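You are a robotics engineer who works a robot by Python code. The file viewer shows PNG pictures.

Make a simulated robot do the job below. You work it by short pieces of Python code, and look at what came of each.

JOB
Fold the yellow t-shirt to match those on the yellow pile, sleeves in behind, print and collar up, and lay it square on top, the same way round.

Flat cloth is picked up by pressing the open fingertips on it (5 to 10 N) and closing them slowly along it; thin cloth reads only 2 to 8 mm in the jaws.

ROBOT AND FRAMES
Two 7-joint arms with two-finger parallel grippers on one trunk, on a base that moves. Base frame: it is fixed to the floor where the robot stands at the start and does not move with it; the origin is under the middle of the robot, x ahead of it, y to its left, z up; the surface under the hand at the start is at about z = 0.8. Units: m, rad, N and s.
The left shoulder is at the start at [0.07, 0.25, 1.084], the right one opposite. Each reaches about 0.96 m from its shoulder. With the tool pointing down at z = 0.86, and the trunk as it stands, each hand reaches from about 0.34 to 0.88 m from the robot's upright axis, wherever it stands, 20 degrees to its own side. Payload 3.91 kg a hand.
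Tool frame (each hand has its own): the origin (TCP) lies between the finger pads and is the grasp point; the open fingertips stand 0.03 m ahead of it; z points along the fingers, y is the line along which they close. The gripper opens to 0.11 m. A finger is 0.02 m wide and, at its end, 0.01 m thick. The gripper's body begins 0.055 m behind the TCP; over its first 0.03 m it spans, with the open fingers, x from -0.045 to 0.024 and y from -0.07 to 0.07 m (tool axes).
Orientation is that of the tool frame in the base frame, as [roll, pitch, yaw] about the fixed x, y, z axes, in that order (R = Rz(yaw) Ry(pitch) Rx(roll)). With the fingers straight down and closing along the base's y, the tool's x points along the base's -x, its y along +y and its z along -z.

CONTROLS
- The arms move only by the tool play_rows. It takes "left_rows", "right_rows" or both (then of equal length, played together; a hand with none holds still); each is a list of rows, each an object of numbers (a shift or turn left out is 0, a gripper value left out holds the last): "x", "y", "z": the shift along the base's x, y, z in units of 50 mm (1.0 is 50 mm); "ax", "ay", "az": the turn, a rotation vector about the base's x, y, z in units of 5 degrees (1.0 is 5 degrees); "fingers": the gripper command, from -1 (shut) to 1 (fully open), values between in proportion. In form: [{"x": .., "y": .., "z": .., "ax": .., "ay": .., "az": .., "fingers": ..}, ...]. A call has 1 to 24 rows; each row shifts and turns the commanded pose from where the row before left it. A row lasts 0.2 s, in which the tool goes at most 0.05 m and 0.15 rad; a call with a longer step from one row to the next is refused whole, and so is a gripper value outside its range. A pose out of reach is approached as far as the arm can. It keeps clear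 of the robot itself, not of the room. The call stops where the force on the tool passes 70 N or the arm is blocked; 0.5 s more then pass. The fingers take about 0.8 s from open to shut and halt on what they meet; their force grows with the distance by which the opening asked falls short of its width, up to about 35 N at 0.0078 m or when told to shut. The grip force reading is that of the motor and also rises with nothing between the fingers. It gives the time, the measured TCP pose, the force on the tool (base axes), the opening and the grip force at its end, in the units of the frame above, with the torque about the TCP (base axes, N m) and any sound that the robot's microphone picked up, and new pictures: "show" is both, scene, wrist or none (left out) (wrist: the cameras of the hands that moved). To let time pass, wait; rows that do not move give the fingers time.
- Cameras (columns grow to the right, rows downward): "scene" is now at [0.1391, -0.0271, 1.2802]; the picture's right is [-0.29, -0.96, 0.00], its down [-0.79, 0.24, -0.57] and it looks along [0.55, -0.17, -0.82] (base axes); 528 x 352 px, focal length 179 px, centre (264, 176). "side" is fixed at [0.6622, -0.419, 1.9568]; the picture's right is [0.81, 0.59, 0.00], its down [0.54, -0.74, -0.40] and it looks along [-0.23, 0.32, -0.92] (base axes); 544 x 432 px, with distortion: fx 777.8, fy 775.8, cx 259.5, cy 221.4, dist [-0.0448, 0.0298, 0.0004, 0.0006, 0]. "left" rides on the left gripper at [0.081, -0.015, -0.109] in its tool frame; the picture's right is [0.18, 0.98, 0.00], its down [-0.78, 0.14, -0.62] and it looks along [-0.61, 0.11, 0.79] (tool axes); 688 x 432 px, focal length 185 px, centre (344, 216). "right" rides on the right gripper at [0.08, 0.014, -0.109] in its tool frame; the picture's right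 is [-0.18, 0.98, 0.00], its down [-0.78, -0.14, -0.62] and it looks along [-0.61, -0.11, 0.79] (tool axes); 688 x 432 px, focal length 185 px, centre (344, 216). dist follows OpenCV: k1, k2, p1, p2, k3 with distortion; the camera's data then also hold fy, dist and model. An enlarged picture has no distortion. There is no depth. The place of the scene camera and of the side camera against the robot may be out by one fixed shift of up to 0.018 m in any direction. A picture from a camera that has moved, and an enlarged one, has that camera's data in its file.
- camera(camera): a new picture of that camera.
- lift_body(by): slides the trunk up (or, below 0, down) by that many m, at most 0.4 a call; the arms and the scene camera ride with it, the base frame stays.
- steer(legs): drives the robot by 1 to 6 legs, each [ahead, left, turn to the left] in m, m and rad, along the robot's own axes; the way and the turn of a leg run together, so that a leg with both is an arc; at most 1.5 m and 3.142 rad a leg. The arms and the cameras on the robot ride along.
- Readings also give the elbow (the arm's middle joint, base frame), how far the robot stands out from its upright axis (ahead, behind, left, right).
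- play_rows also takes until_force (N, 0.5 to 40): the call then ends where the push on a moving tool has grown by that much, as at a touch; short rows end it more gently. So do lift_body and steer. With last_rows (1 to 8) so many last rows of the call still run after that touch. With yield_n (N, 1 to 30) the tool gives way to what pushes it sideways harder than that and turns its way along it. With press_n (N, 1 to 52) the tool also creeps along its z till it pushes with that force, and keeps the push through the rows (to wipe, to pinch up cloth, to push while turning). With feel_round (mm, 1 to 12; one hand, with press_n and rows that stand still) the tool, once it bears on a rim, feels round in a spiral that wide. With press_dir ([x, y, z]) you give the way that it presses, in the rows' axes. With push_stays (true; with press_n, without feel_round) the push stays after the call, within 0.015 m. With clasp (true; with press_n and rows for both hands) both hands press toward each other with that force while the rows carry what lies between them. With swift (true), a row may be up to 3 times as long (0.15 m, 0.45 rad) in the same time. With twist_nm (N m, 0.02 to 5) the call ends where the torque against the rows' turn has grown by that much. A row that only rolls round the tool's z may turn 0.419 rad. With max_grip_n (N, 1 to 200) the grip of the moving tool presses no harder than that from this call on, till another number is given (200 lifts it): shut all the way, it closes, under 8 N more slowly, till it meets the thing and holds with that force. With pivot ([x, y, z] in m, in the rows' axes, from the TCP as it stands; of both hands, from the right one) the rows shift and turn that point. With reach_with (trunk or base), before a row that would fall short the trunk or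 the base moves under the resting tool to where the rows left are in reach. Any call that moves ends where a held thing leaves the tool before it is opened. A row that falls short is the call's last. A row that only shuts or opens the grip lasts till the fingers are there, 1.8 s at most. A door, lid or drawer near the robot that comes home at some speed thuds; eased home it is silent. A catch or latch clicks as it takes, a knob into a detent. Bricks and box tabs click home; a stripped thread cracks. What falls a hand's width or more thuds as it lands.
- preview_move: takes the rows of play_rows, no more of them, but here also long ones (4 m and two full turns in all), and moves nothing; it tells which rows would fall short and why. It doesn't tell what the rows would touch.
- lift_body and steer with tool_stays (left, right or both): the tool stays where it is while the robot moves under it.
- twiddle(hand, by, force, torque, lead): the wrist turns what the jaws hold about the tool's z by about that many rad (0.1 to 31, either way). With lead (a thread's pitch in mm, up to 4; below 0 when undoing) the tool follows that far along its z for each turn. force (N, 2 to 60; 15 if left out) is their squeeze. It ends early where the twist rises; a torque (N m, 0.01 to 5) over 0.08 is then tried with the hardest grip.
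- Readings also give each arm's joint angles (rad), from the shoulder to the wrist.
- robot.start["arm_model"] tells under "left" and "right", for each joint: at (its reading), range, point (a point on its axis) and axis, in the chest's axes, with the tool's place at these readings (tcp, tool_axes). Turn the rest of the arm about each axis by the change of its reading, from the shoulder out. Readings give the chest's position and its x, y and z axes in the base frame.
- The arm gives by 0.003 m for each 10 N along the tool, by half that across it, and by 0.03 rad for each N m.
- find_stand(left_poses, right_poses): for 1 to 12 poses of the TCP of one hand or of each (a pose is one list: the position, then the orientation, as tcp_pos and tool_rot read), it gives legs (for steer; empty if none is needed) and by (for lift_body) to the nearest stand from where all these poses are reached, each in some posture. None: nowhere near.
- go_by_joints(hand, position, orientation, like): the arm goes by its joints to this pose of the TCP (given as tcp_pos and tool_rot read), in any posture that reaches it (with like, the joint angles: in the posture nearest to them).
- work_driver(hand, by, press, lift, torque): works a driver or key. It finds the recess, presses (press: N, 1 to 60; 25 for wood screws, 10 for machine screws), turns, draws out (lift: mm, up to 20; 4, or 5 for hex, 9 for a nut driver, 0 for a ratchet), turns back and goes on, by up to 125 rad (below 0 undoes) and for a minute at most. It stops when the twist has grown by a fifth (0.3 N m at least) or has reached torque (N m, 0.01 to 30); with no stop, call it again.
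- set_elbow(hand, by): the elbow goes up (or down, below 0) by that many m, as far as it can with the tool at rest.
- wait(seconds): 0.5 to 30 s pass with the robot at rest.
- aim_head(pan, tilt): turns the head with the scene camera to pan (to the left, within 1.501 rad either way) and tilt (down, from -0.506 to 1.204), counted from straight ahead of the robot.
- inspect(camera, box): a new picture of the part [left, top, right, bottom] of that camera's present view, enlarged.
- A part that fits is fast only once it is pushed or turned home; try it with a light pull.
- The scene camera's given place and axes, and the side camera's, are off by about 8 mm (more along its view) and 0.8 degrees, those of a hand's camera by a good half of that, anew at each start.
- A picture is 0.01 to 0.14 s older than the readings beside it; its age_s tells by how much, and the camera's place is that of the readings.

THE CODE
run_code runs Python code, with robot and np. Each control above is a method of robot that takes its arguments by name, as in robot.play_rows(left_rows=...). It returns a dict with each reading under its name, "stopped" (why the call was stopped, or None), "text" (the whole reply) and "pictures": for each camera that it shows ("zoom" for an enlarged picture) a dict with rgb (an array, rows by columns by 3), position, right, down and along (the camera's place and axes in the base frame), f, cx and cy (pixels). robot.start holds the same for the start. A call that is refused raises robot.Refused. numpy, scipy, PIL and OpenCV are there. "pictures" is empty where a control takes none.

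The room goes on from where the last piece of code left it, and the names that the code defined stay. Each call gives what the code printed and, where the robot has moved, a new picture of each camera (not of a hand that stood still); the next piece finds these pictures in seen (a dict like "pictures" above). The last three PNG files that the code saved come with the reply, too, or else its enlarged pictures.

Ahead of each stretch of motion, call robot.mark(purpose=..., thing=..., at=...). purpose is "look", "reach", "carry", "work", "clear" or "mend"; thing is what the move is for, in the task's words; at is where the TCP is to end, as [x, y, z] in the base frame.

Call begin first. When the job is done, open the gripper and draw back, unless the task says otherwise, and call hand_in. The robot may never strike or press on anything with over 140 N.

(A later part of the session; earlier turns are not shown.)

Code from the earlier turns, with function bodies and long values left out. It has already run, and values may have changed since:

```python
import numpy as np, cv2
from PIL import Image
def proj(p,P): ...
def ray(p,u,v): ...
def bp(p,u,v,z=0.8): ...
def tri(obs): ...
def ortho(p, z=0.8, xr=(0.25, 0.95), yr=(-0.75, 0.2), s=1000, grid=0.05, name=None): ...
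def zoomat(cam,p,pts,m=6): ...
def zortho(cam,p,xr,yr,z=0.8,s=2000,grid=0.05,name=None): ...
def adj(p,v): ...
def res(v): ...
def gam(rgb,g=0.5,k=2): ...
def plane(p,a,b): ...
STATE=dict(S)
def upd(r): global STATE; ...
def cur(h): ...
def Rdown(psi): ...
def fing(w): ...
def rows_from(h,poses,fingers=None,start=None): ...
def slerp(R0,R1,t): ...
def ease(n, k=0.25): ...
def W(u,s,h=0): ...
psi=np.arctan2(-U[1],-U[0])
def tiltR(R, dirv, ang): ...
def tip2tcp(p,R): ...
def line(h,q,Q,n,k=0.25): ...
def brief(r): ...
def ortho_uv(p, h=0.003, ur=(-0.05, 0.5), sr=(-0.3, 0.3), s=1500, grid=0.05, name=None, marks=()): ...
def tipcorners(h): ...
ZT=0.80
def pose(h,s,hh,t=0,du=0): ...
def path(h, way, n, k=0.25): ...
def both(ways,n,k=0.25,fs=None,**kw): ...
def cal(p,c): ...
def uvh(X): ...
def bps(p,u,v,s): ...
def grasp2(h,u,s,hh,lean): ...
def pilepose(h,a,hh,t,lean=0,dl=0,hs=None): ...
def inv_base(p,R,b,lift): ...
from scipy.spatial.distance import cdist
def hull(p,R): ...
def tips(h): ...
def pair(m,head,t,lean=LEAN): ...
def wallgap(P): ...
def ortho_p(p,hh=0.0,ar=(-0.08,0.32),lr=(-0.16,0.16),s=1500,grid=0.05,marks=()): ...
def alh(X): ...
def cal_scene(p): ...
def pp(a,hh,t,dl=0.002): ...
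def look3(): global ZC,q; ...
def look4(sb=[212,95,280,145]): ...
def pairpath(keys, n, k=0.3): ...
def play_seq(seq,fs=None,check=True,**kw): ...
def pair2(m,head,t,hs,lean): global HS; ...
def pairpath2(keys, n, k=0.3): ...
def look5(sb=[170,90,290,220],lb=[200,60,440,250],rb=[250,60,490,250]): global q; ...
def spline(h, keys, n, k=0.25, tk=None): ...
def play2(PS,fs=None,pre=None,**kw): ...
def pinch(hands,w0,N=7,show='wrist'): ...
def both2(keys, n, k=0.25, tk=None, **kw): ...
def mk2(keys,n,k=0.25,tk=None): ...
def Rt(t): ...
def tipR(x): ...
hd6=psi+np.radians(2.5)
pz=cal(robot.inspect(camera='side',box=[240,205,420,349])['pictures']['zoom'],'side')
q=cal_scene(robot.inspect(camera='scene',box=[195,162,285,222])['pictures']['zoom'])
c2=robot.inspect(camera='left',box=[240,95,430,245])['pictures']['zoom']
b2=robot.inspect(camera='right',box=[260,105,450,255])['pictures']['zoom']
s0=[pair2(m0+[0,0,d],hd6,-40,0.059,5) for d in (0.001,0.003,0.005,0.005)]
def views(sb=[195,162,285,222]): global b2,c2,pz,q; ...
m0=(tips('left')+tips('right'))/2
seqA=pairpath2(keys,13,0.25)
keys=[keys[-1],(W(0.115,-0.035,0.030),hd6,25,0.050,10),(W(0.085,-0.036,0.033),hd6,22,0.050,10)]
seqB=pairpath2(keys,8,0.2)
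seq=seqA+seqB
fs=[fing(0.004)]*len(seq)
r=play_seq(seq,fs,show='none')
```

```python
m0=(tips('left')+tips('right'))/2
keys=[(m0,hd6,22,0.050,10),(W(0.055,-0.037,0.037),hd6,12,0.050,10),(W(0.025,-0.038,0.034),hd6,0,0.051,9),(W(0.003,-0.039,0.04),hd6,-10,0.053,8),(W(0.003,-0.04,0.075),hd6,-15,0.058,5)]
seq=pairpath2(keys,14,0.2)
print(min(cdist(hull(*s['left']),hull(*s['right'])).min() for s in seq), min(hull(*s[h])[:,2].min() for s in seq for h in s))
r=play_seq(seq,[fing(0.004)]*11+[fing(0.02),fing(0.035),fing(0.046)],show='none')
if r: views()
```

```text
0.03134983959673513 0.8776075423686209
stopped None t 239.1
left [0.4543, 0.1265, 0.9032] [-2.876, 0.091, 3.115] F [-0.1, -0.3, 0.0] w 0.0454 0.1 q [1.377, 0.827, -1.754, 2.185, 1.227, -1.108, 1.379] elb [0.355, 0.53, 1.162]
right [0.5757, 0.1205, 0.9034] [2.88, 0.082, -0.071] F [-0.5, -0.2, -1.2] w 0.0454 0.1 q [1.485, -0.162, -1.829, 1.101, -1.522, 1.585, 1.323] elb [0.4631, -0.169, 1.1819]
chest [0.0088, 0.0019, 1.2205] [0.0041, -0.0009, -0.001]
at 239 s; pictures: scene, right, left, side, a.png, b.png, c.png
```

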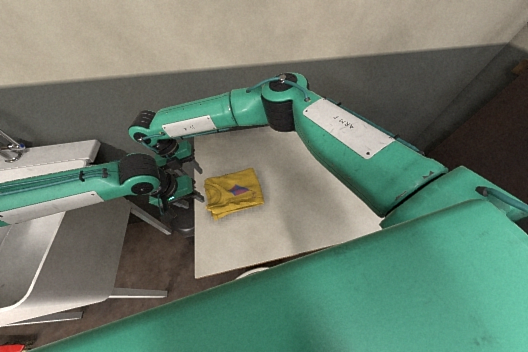

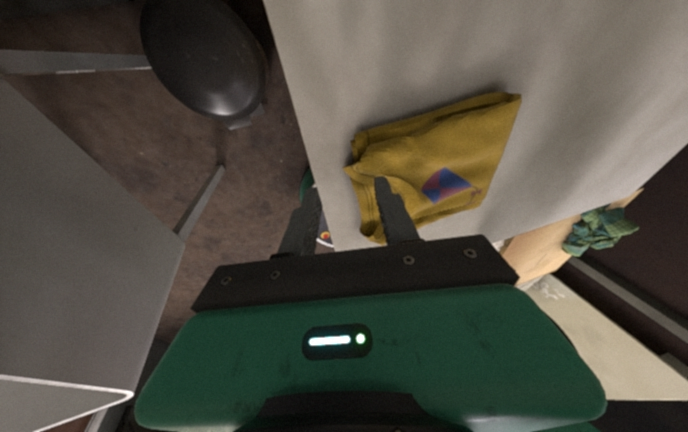

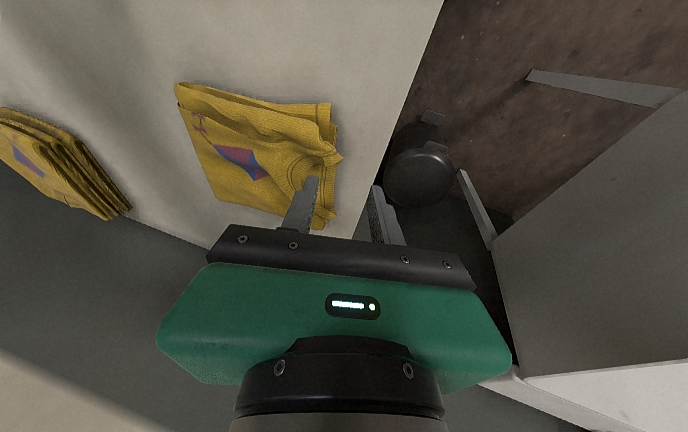

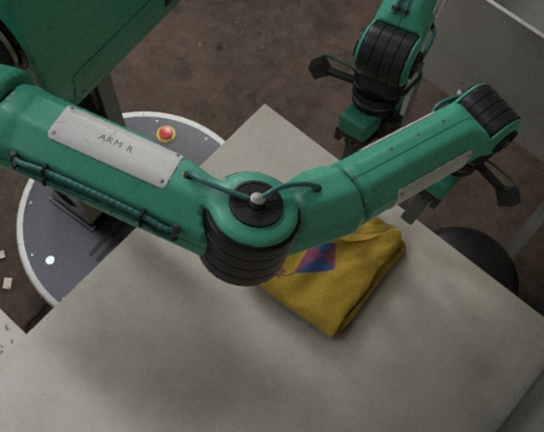

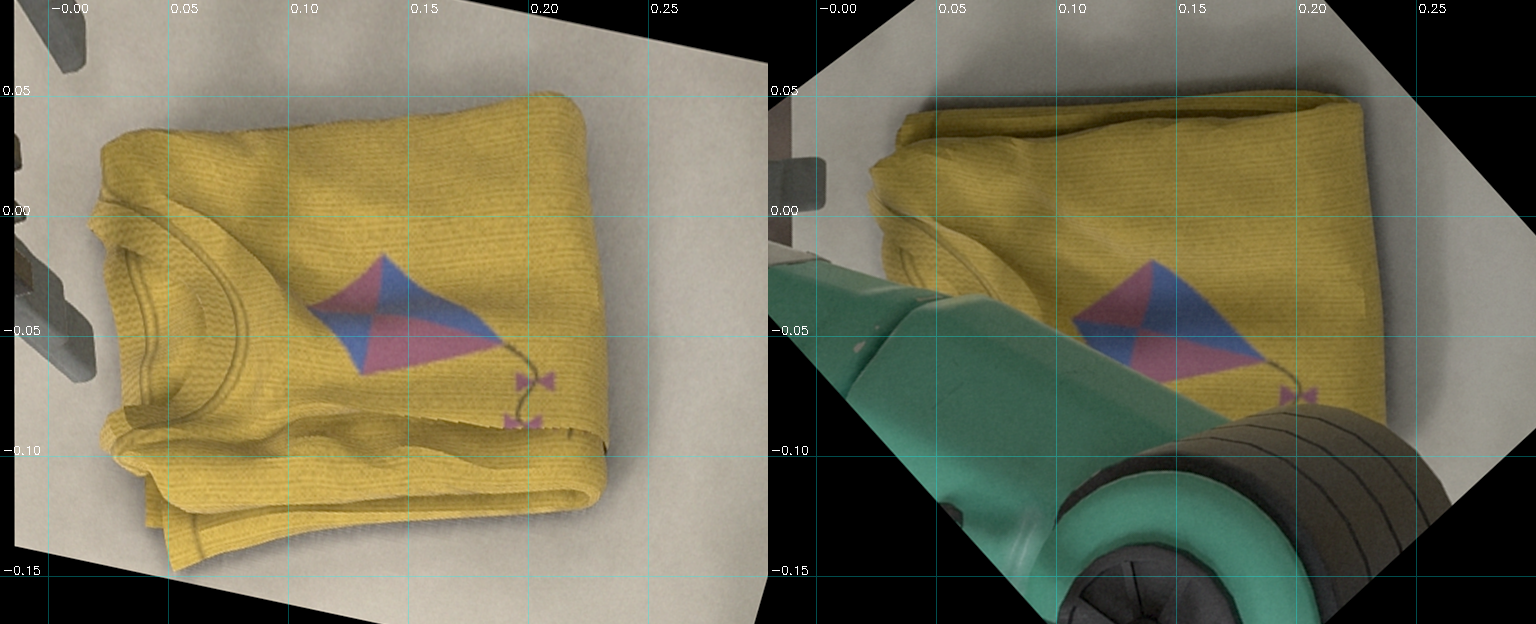

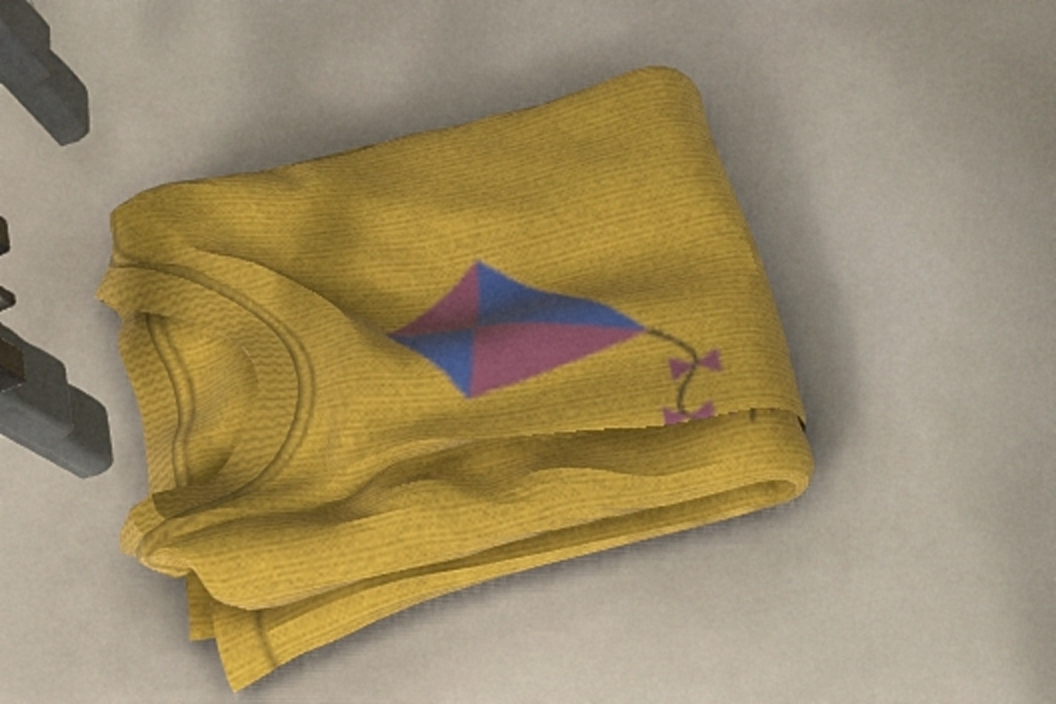

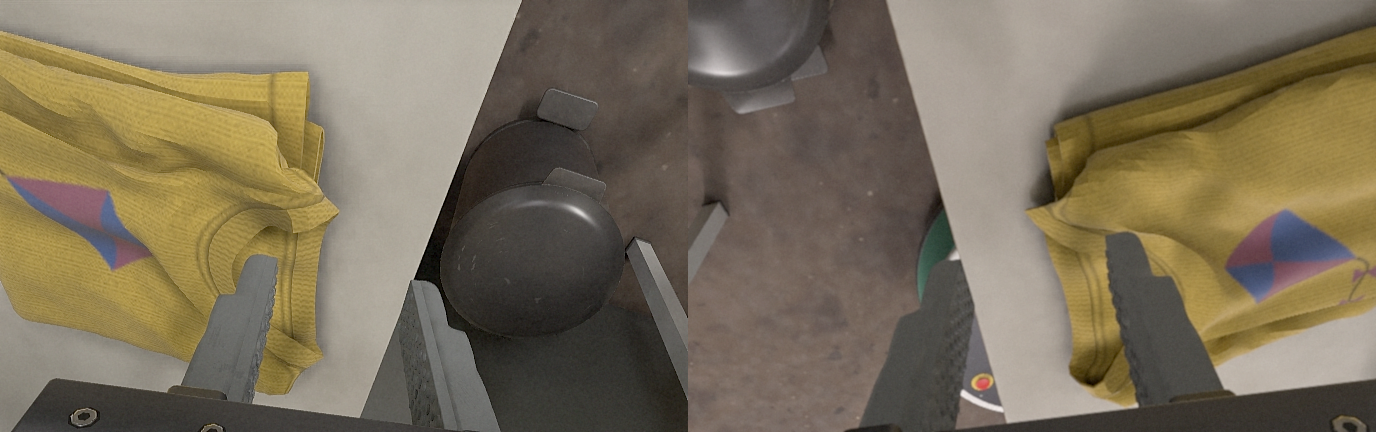

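```python
hd7=psi+np.radians(3.5); m7=W(0.086,-0.042,0); hs7=0.058
robot.mark(purpose='reach',thing='both shoulders of the folded yellow t-shirt',at=[float(x) for x in m7+[0,0,0.037]])
m0=(tips('left')+tips('right'))/2
keys=[(m0,hd6,-15,0.058,5),(W(0.06,-0.041,0.072),hd7,-4,hs7,5),(m7+[0,0,0.045],hd7,0,hs7,5),(m7+[0,0,0.014],hd7,0,hs7,5)]
seq=pairpath2(keys,10,0.25)
r=play_seq(seq,[fing(0.055)]*10,show='none')
if r:
    c2=robot.inspect(camera='left',box=[220,85,470,265])['pictures']['zoom']; b2=robot.inspect(camera='right',box=[220,85,470,265])['pictures']['zoom']
    Image.fromarray(gam(np.hstack([c2['rgb'],b2['rgb']]),0.7,1)).save('c.png')
    for h in ('left','right'): print(h,uvh(tips(h)))
```

```text
stopped None t 241.6
left [0.4438, 0.0341, 0.8448] [3.14, 0.084, 3.117] F [-0.3, 0.4, 1.0] w 0.0545 0.1 q [1.335, 0.417, -1.85, 1.998, 1.121, -1.339, 1.658] elb [0.4379, 0.392, 1.131]
right [0.5648, 0.0307, 0.8442] [3.136, 0.08, -0.024] F [-0.1, 0.2, 1.1] w 0.0555 0.1 q [1.4, 0.173, -1.833, 1.435, -1.628, 1.286, 1.302] elb [0.4629, -0.3019, 1.151]
chest [0.0086, 0.0003, 1.2238] [0.0041, -0.0009, -0.001]
left [ 0.09082382 -0.10055035  0.01490582]
right [0.08387444 0.01537599 0.01429642]
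at 242 s; pictures: scene, right, left, side, c.png
```

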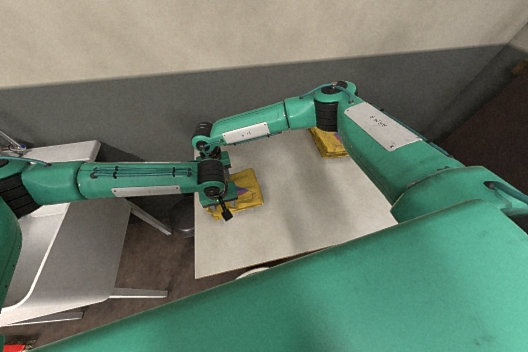

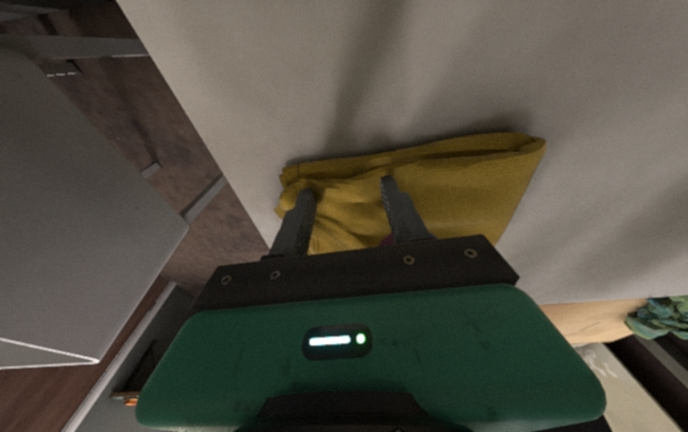

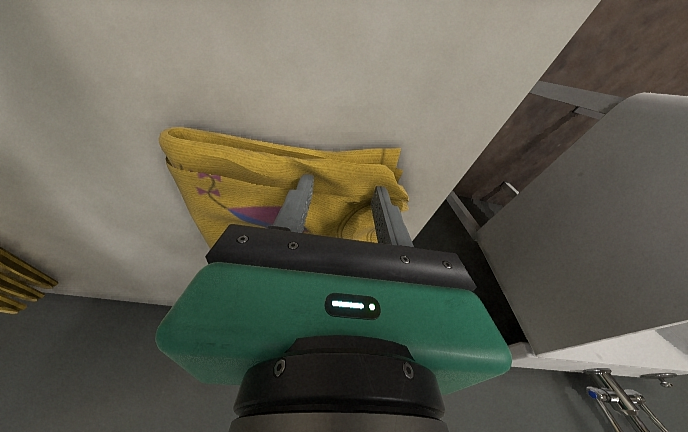

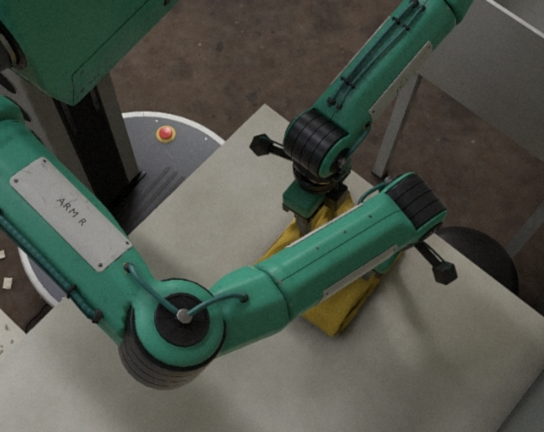

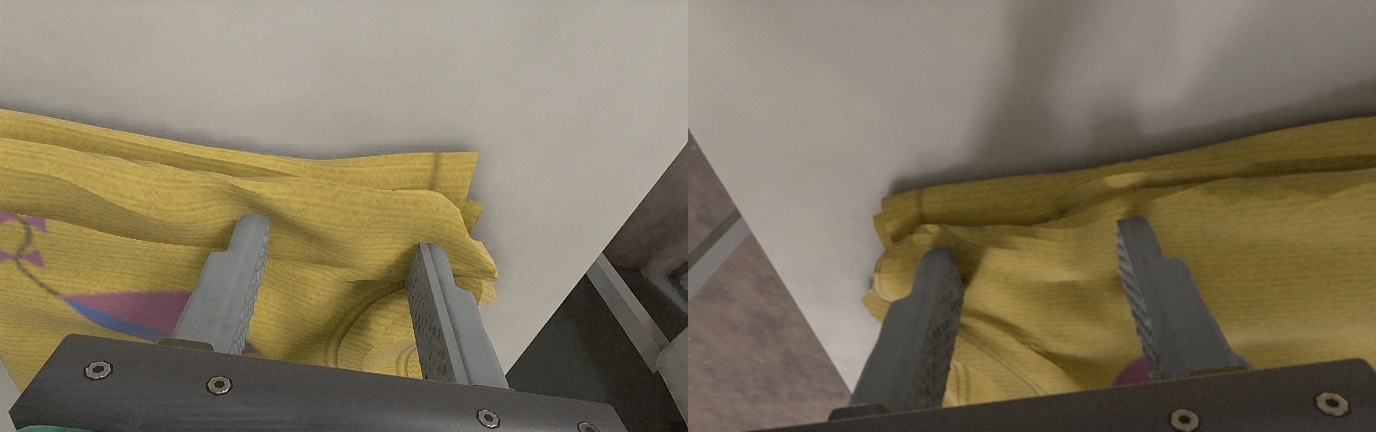

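```python
r=pinch(['left','right'],0.055,N=8,show='none')
for h in ('left','right'): print(h,uvh(tips(h)))
views()
```

```text
pressed [([0.4449, 0.0347, 0.8395], [-1.1, 0.3, 4.1]), ([0.5646, 0.031, 0.8402], [0.0, 0.2, 5.8])]
stopped None t 250.4
left [0.4458, 0.0343, 0.8375] [-3.136, 0.084, 3.119] F [-0.2, 0.3, 8.2] w 0.0063 11.6 q [1.319, 0.419, -1.852, 1.983, 1.108, -1.325, 1.648] elb [0.436, 0.393, 1.1259]
right [0.5649, 0.0311, 0.8389] [3.135, 0.082, -0.026] F [0.4, -0.6, 8.0] w 0.0068 15.6 q [1.391, 0.169, -1.836, 1.422, -1.632, 1.283, 1.299] elb [0.4621, -0.3008, 1.148]
chest [0.0076, 0.0004, 1.2237] [0.0041, -0.0009, -0.001]
left [ 0.09065496 -0.09856236  0.00760625]
right [0.08349607 0.01538125 0.00900145]
at 250 s; pictures: scene, right, left, side, a.png, b.png, c.png
```

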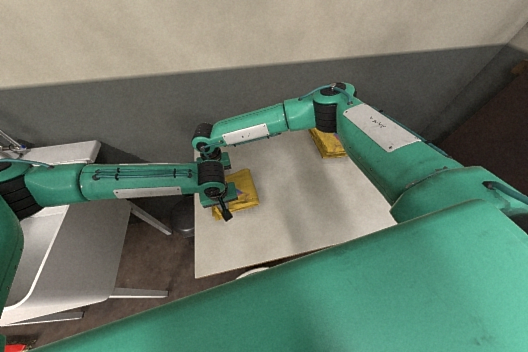

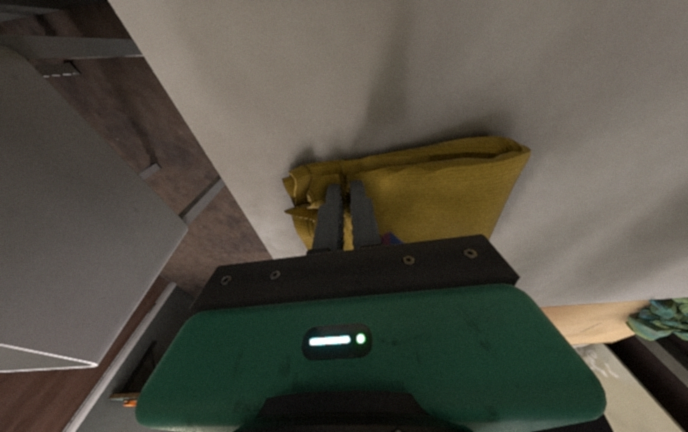

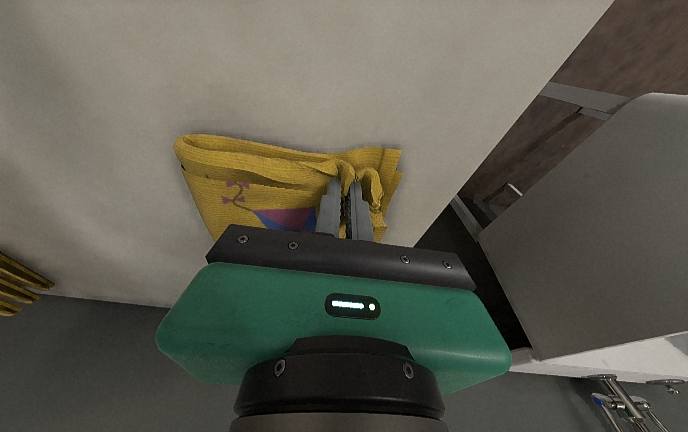

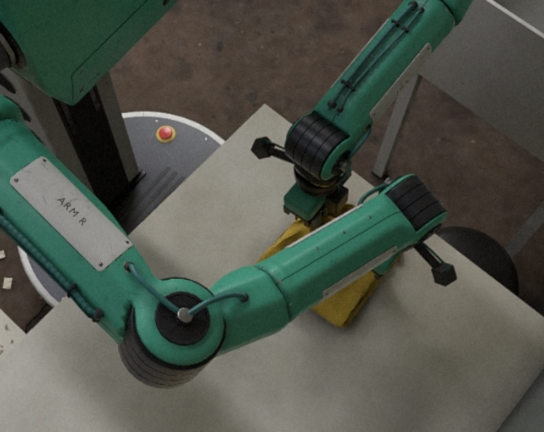

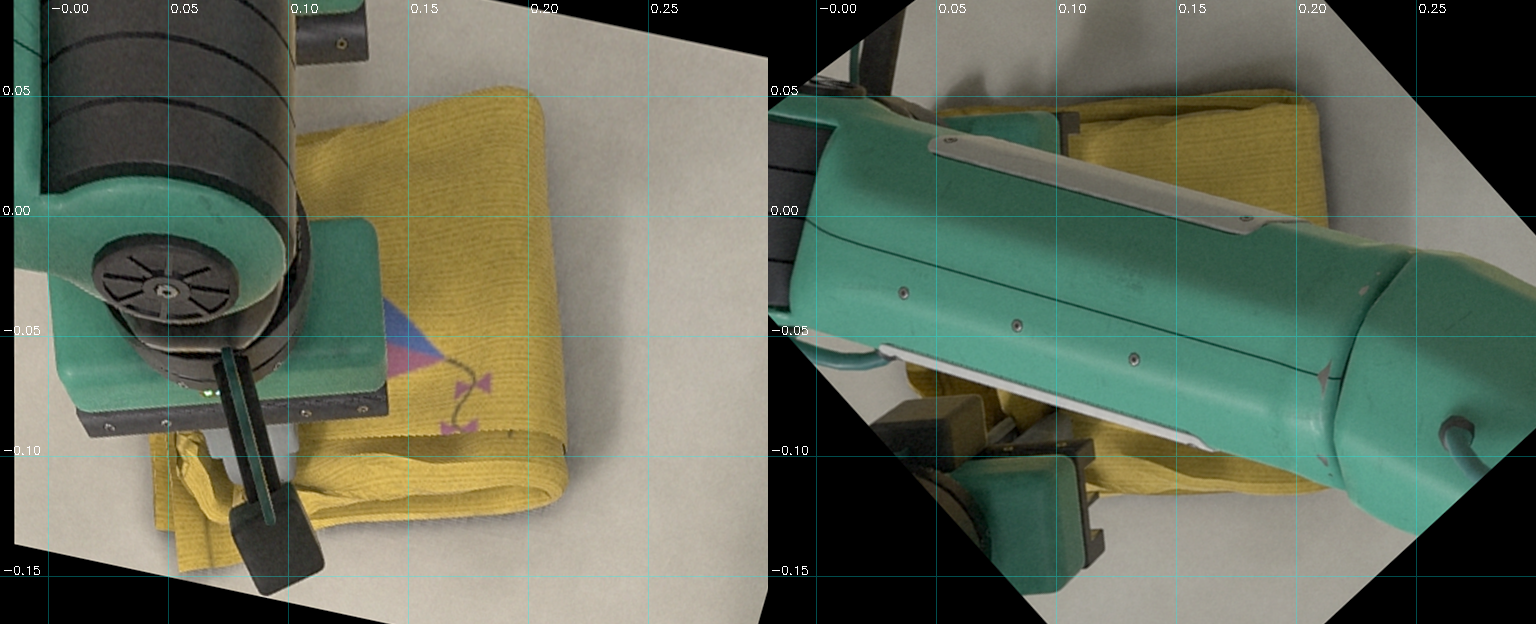

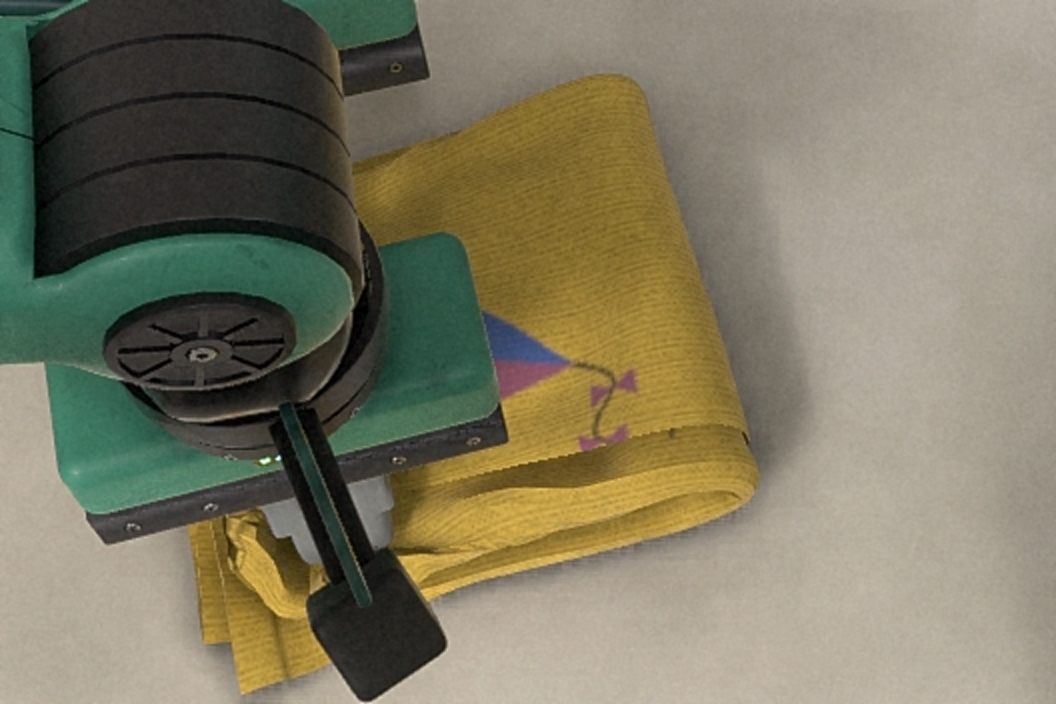

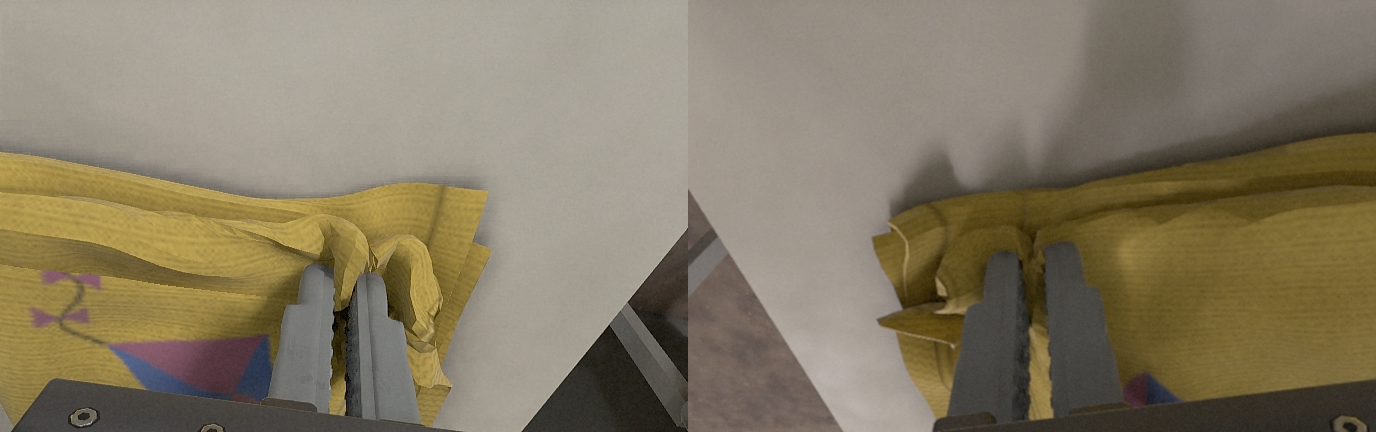

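```python
robot.mark(purpose='mend',thing='upper half of the folded yellow t-shirt: bare the hem for a new pinch',at=[float(x) for x in W(0.148,-0.04,0.042)])
m0=(tips('left')+tips('right'))/2
keys=[(m0,hd7,0,0.0572,5),(W(0.096,-0.0415,0.04),hd7,-3,hs7,5),(W(0.135,-0.040,0.066),hd7,-6,hs7,5),(W(0.158,-0.039,0.048),hd7,-4,0.059,5),(W(0.148,-0.039,0.013),hd7,0,0.0595,5)]
seq=pairpath2(keys,14,0.25)
r=play_seq(seq,show='none')
if r: views()
```

```text
stopped None t 253.6
left [0.4394, -0.0274, 0.8414] [-3.14, 0.093, 3.112] F [0.6, -0.9, 2.6] w 0.0047 35.2 q [1.314, 0.264, -1.826, 1.906, 1.127, -1.37, 1.707] elb [0.453, 0.333, 1.116]
right [0.5643, -0.0313, 0.8432] [3.141, 0.089, -0.03] F [-1.8, -1.7, 7.8] w 0.0065 14.0 q [1.405, 0.319, -1.833, 1.539, -1.639, 1.281, 1.264] elb [0.4521, -0.3592, 1.152]
chest [0.0077, -0.0007, 1.2203] [0.0041, -0.0009, -0.001]
at 255 s; pictures: scene, right, left, side, a.png, b.png, c.png
```

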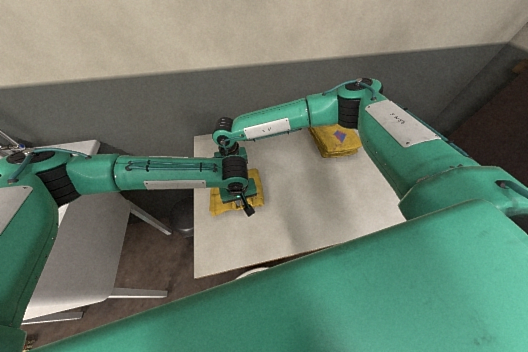

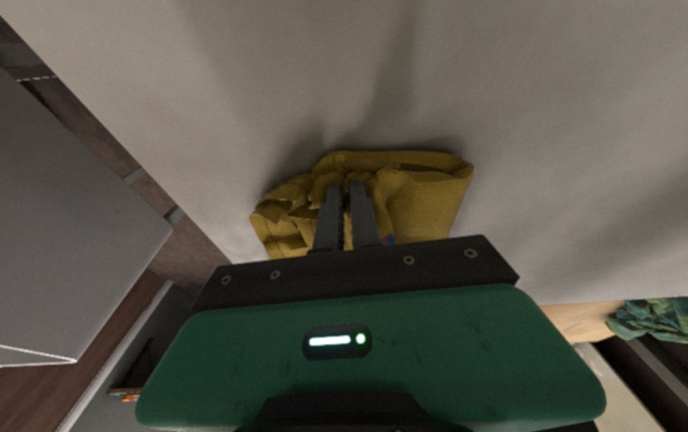

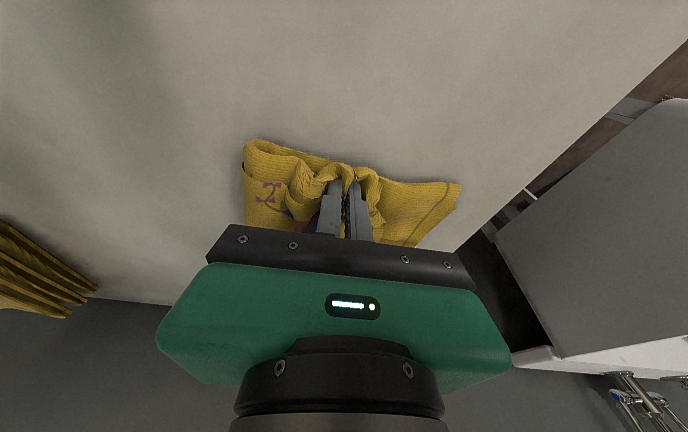

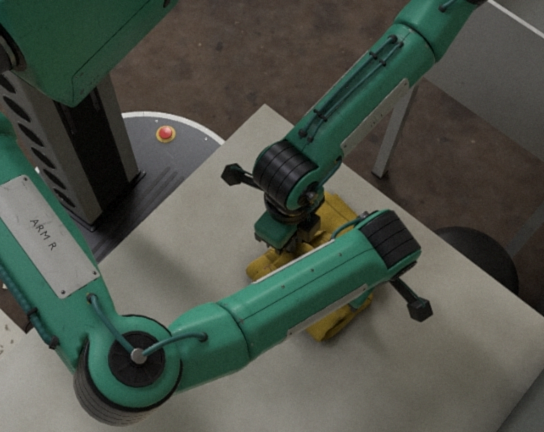

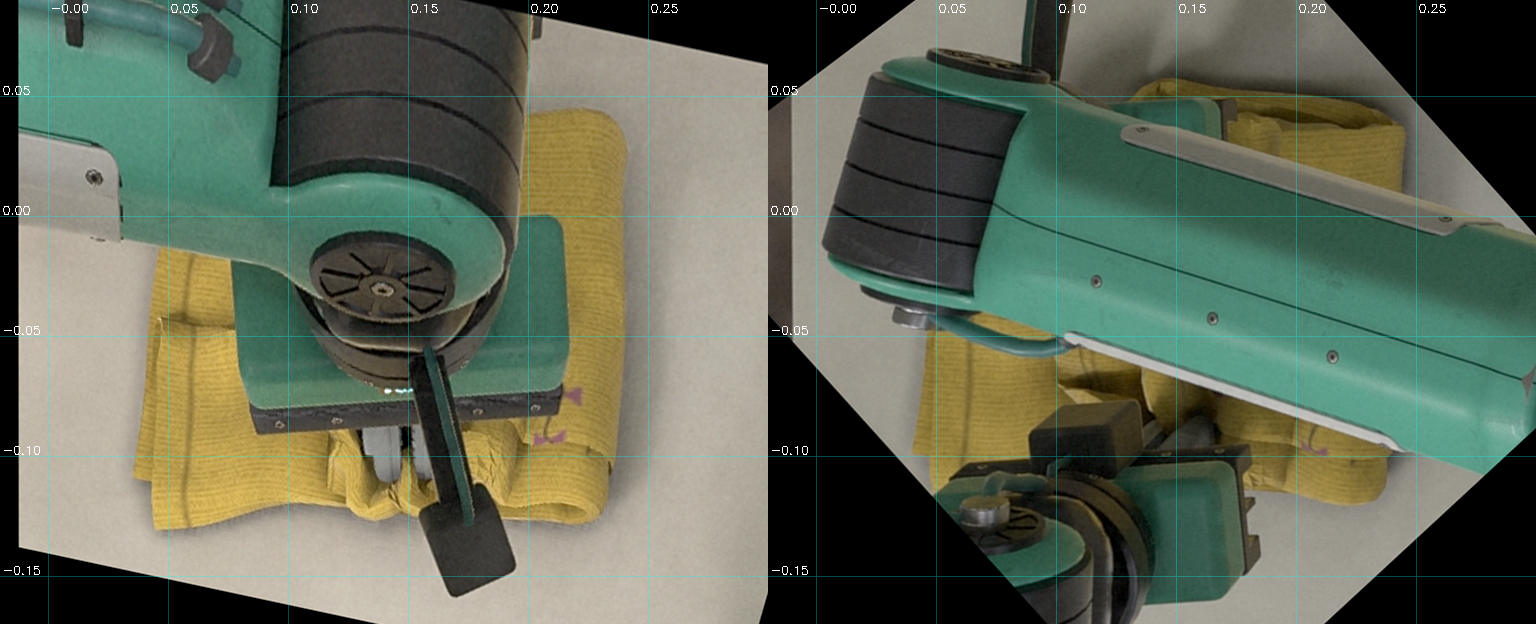

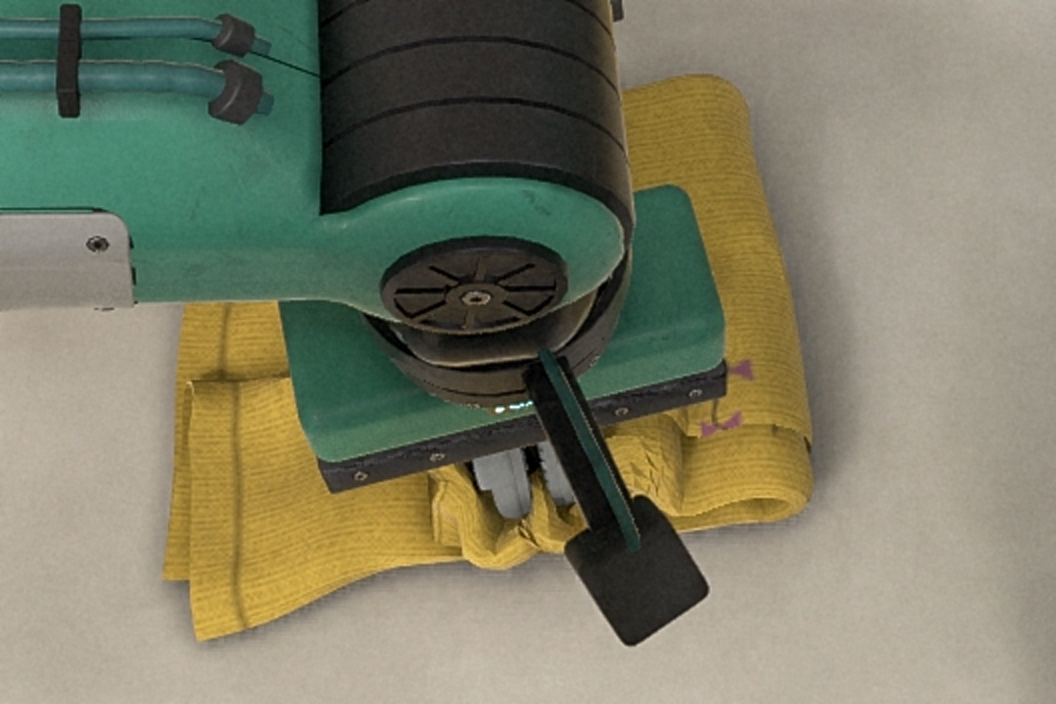

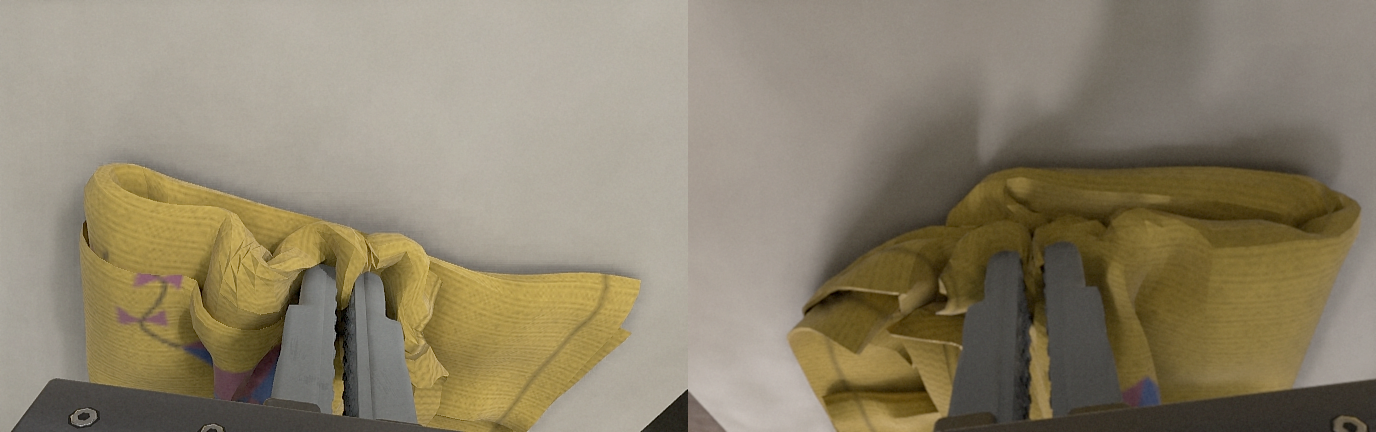

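```python
c7=np.array([np.cos(hd7),np.sin(hd7),0])
def Rleft(t,hd=None,lean=5): return pair2(np.zeros(3),hd7 if hd is None else hd,t,0.058,lean)['left'][1]
def inner_pose(Pin,w,t,hd=None):
    # pose of the left hand from the place of its inner (fold side) fingertip's pad edge
    R=Rleft(t,hd); y=R[:,1]*np.sign(R[:,1]@c7)
    return tip2tcp(Pin+y*w/2,R),R
T=tips('left'); print(uvh(T),uvh(tips('right')))
Pin=T-c7*0.0025; Pin[2]=ZT+0.0108
ws=np.linspace(0.012,0.090,10); ts=np.linspace(0.5,4.5,10)
poses=[inner_pose(Pin,w,t) for w,t in zip(ws,ts)]; poses.append(poses[-1])
fs=[fing(w) for w in np.r_[0.008,ws]]
robot.mark(purpose='mend',thing='near shoulder and hem of the yellow t-shirt: new pinch',at=[float(x) for x in poses[-1][0]])
r=play2({'left':poses},fs={'left':fs},show='none')
print(r['left_wrist_torque'] if 'left_wrist_torque' in r else [k for k in r if 'left' in k])
views(); print(uvh(tips('left')))
```

```text
[ 0.15256209 -0.09913081  0.01152968] [0.14552064 0.02016994 0.01331874]
wall gap 0.371
stopped None t 257.4
left [0.4406, 0.0135, 0.8434] [3.063, 0.085, 3.11] F [0.6, -0.7, 2.5] w 0.0901 0.9 q [1.347, 0.321, -1.859, 1.95, 1.152, -1.415, 1.693] elb [0.45, 0.356, 1.1301]
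right [0.5644, -0.031, 0.843] [3.142, 0.09, -0.028] F [-1.6, -2.0, 8.1] w 0.0065 14.0 q [1.405, 0.318, -1.833, 1.538, -1.639, 1.281, 1.262] elb [0.4521, -0.3592, 1.152]
chest [0.0077, -0.0004, 1.2205] [0.0041, -0.0009, -0.001]
['left_tcp_pos', 'left_tool_rot', 'left_wrist_force', 'left_torque', 'left_gripper_width', 'left_finger_force', 'left_joint angles', 'left_elbow', "left joints allow a turn about the tool's z of", 'trunk travel left (down, up)']
[ 0.10934067 -0.10199749  0.01360058]
at 257 s; pictures: scene, left, side, a.png, b.png, c.png
```

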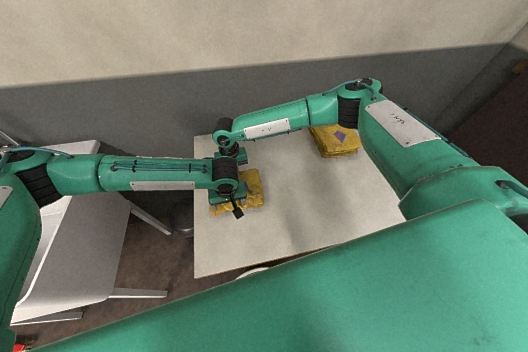

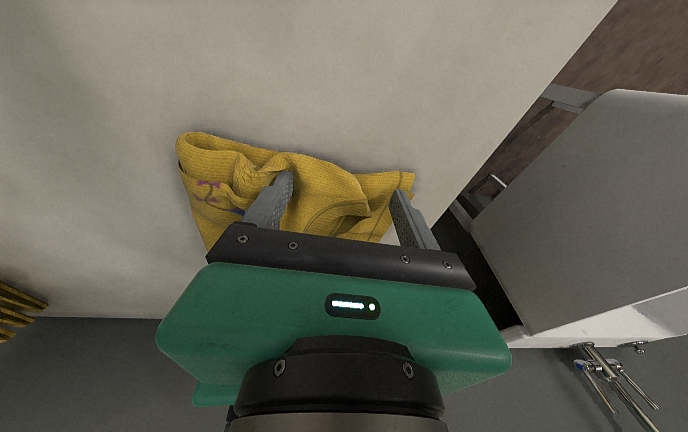

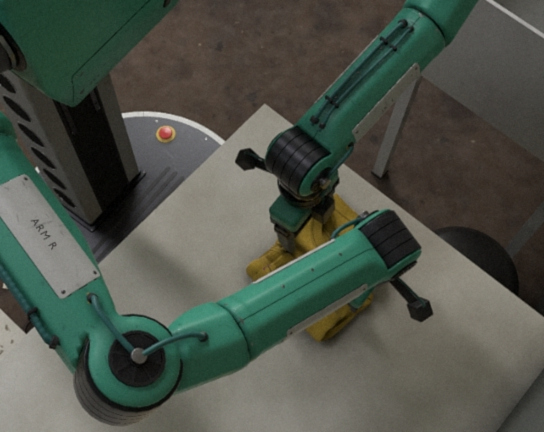

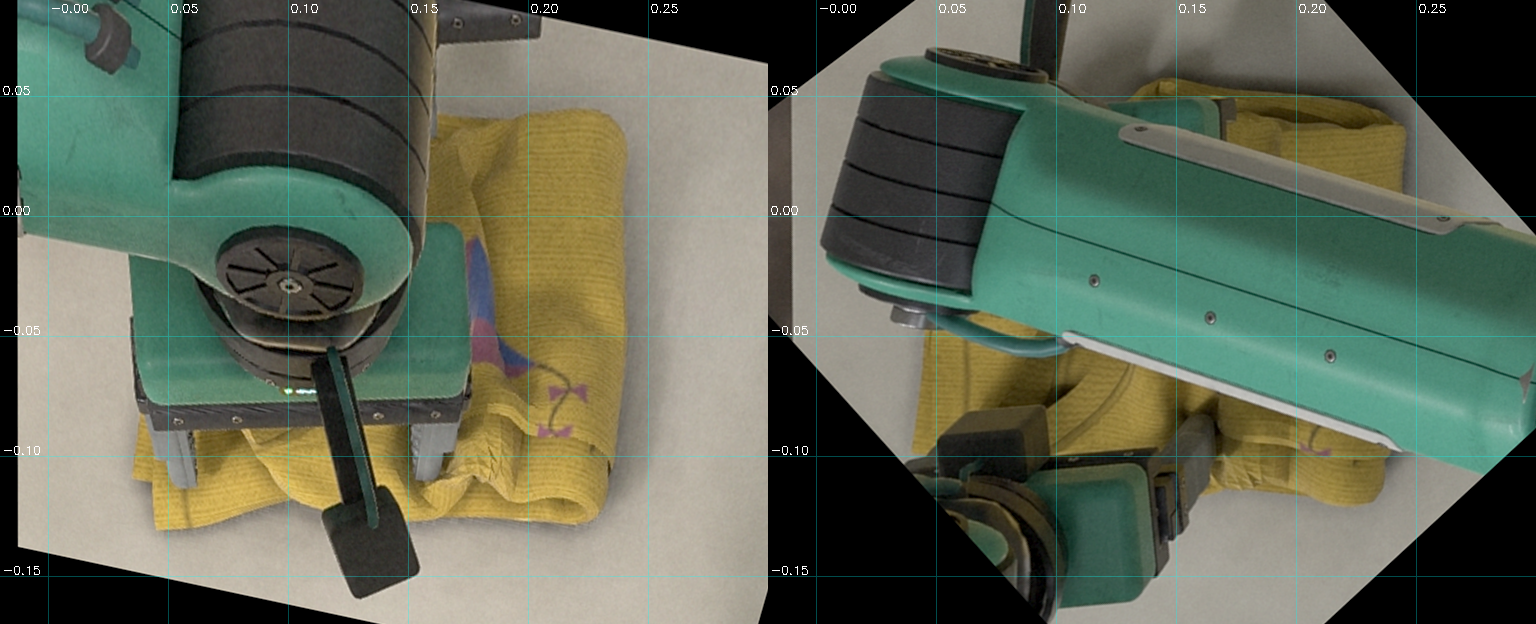

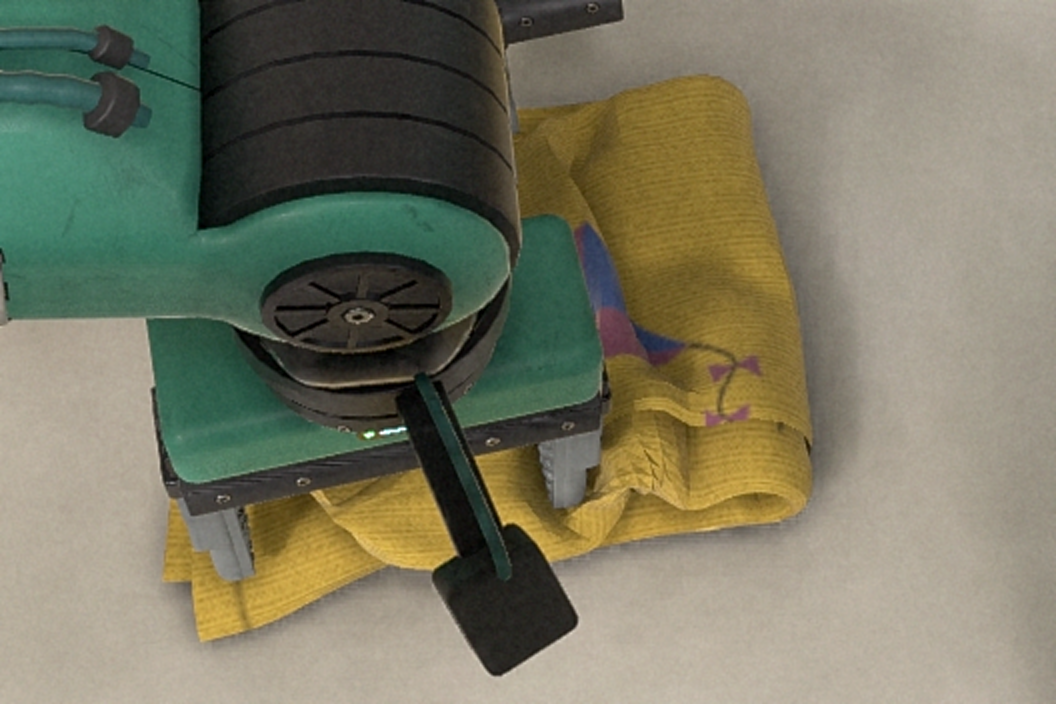

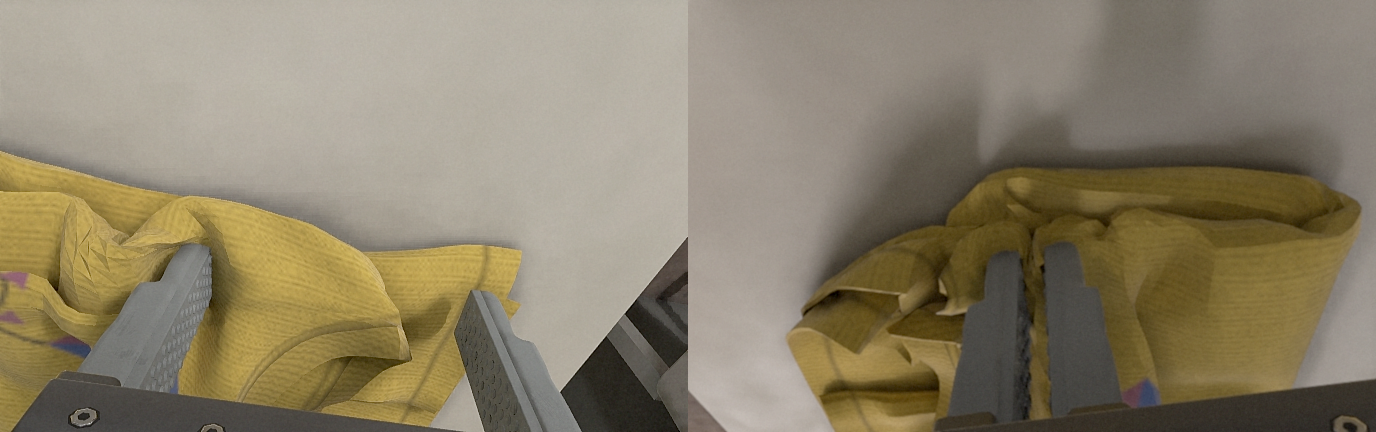

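```python
print('torque before',STATE['left_torque'],STATE['left_wrist_force'])
Pin2=Pin.copy(); Pin2[2]=ZT+0.0108
poses=[inner_pose(Pin2,w,t) for w,t in ((0.094,2.0),(0.094,-0.5),(0.094,-2.8))]
rows=rows_from('left',poses,[fing(0.094)]*3)
r=upd(robot.play_rows(left_rows=rows))
r=upd(robot.play_rows(left_rows=[{}]*4,press_n=8)); brief(r); print(r['left_torque'])
print([np.round(uvh(x),4) for x in tipcorners('left')])
c2=robot.inspect(camera='left',box=[220,95,460,255])['pictures']['zoom']; Image.fromarray(gam(c2['rgb'],0.8,2)).save('c.png')
```

```text
torque before [-0.21, -0.04, 0.04] [0.6, -0.7, 2.5]
stopped None t 259.4
left [0.4411, 0.0182, 0.8356] [-3.093, 0.085, 3.115] F [0.4, 0.6, 6.0] w 0.094 0.7 q [1.307, 0.401, -1.84, 1.983, 1.096, -1.299, 1.66] elb [0.437, 0.3871, 1.1179]
right [0.5643, -0.0309, 0.8429] [-3.142, 0.089, -0.028] F [-1.3, -2.0, 7.6] w 0.0065 14.9 q [1.405, 0.318, -1.833, 1.538, -1.639, 1.281, 1.262] elb [0.4521, -0.3592, 1.152]
chest [0.0074, -0.0001, 1.2204] [0.0041, -0.0009, -0.001]
[-0.28, -0.04, 0.01]
[array([ 0.1546, -0.089 ,  0.0089]), array([ 0.1646, -0.0884,  0.0094]), array([ 0.0609, -0.0945,  0.0043]), array([ 0.0509, -0.0951,  0.0038]), array([ 0.1559, -0.1089,  0.0072]), array([ 0.1659, -0.1083,  0.0077]), array([ 0.0622, -0.1144,  0.0026]), array([ 0.0522, -0.115 ,  0.0021])]
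at 259 s; pictures: scene, left, side, c.png
```

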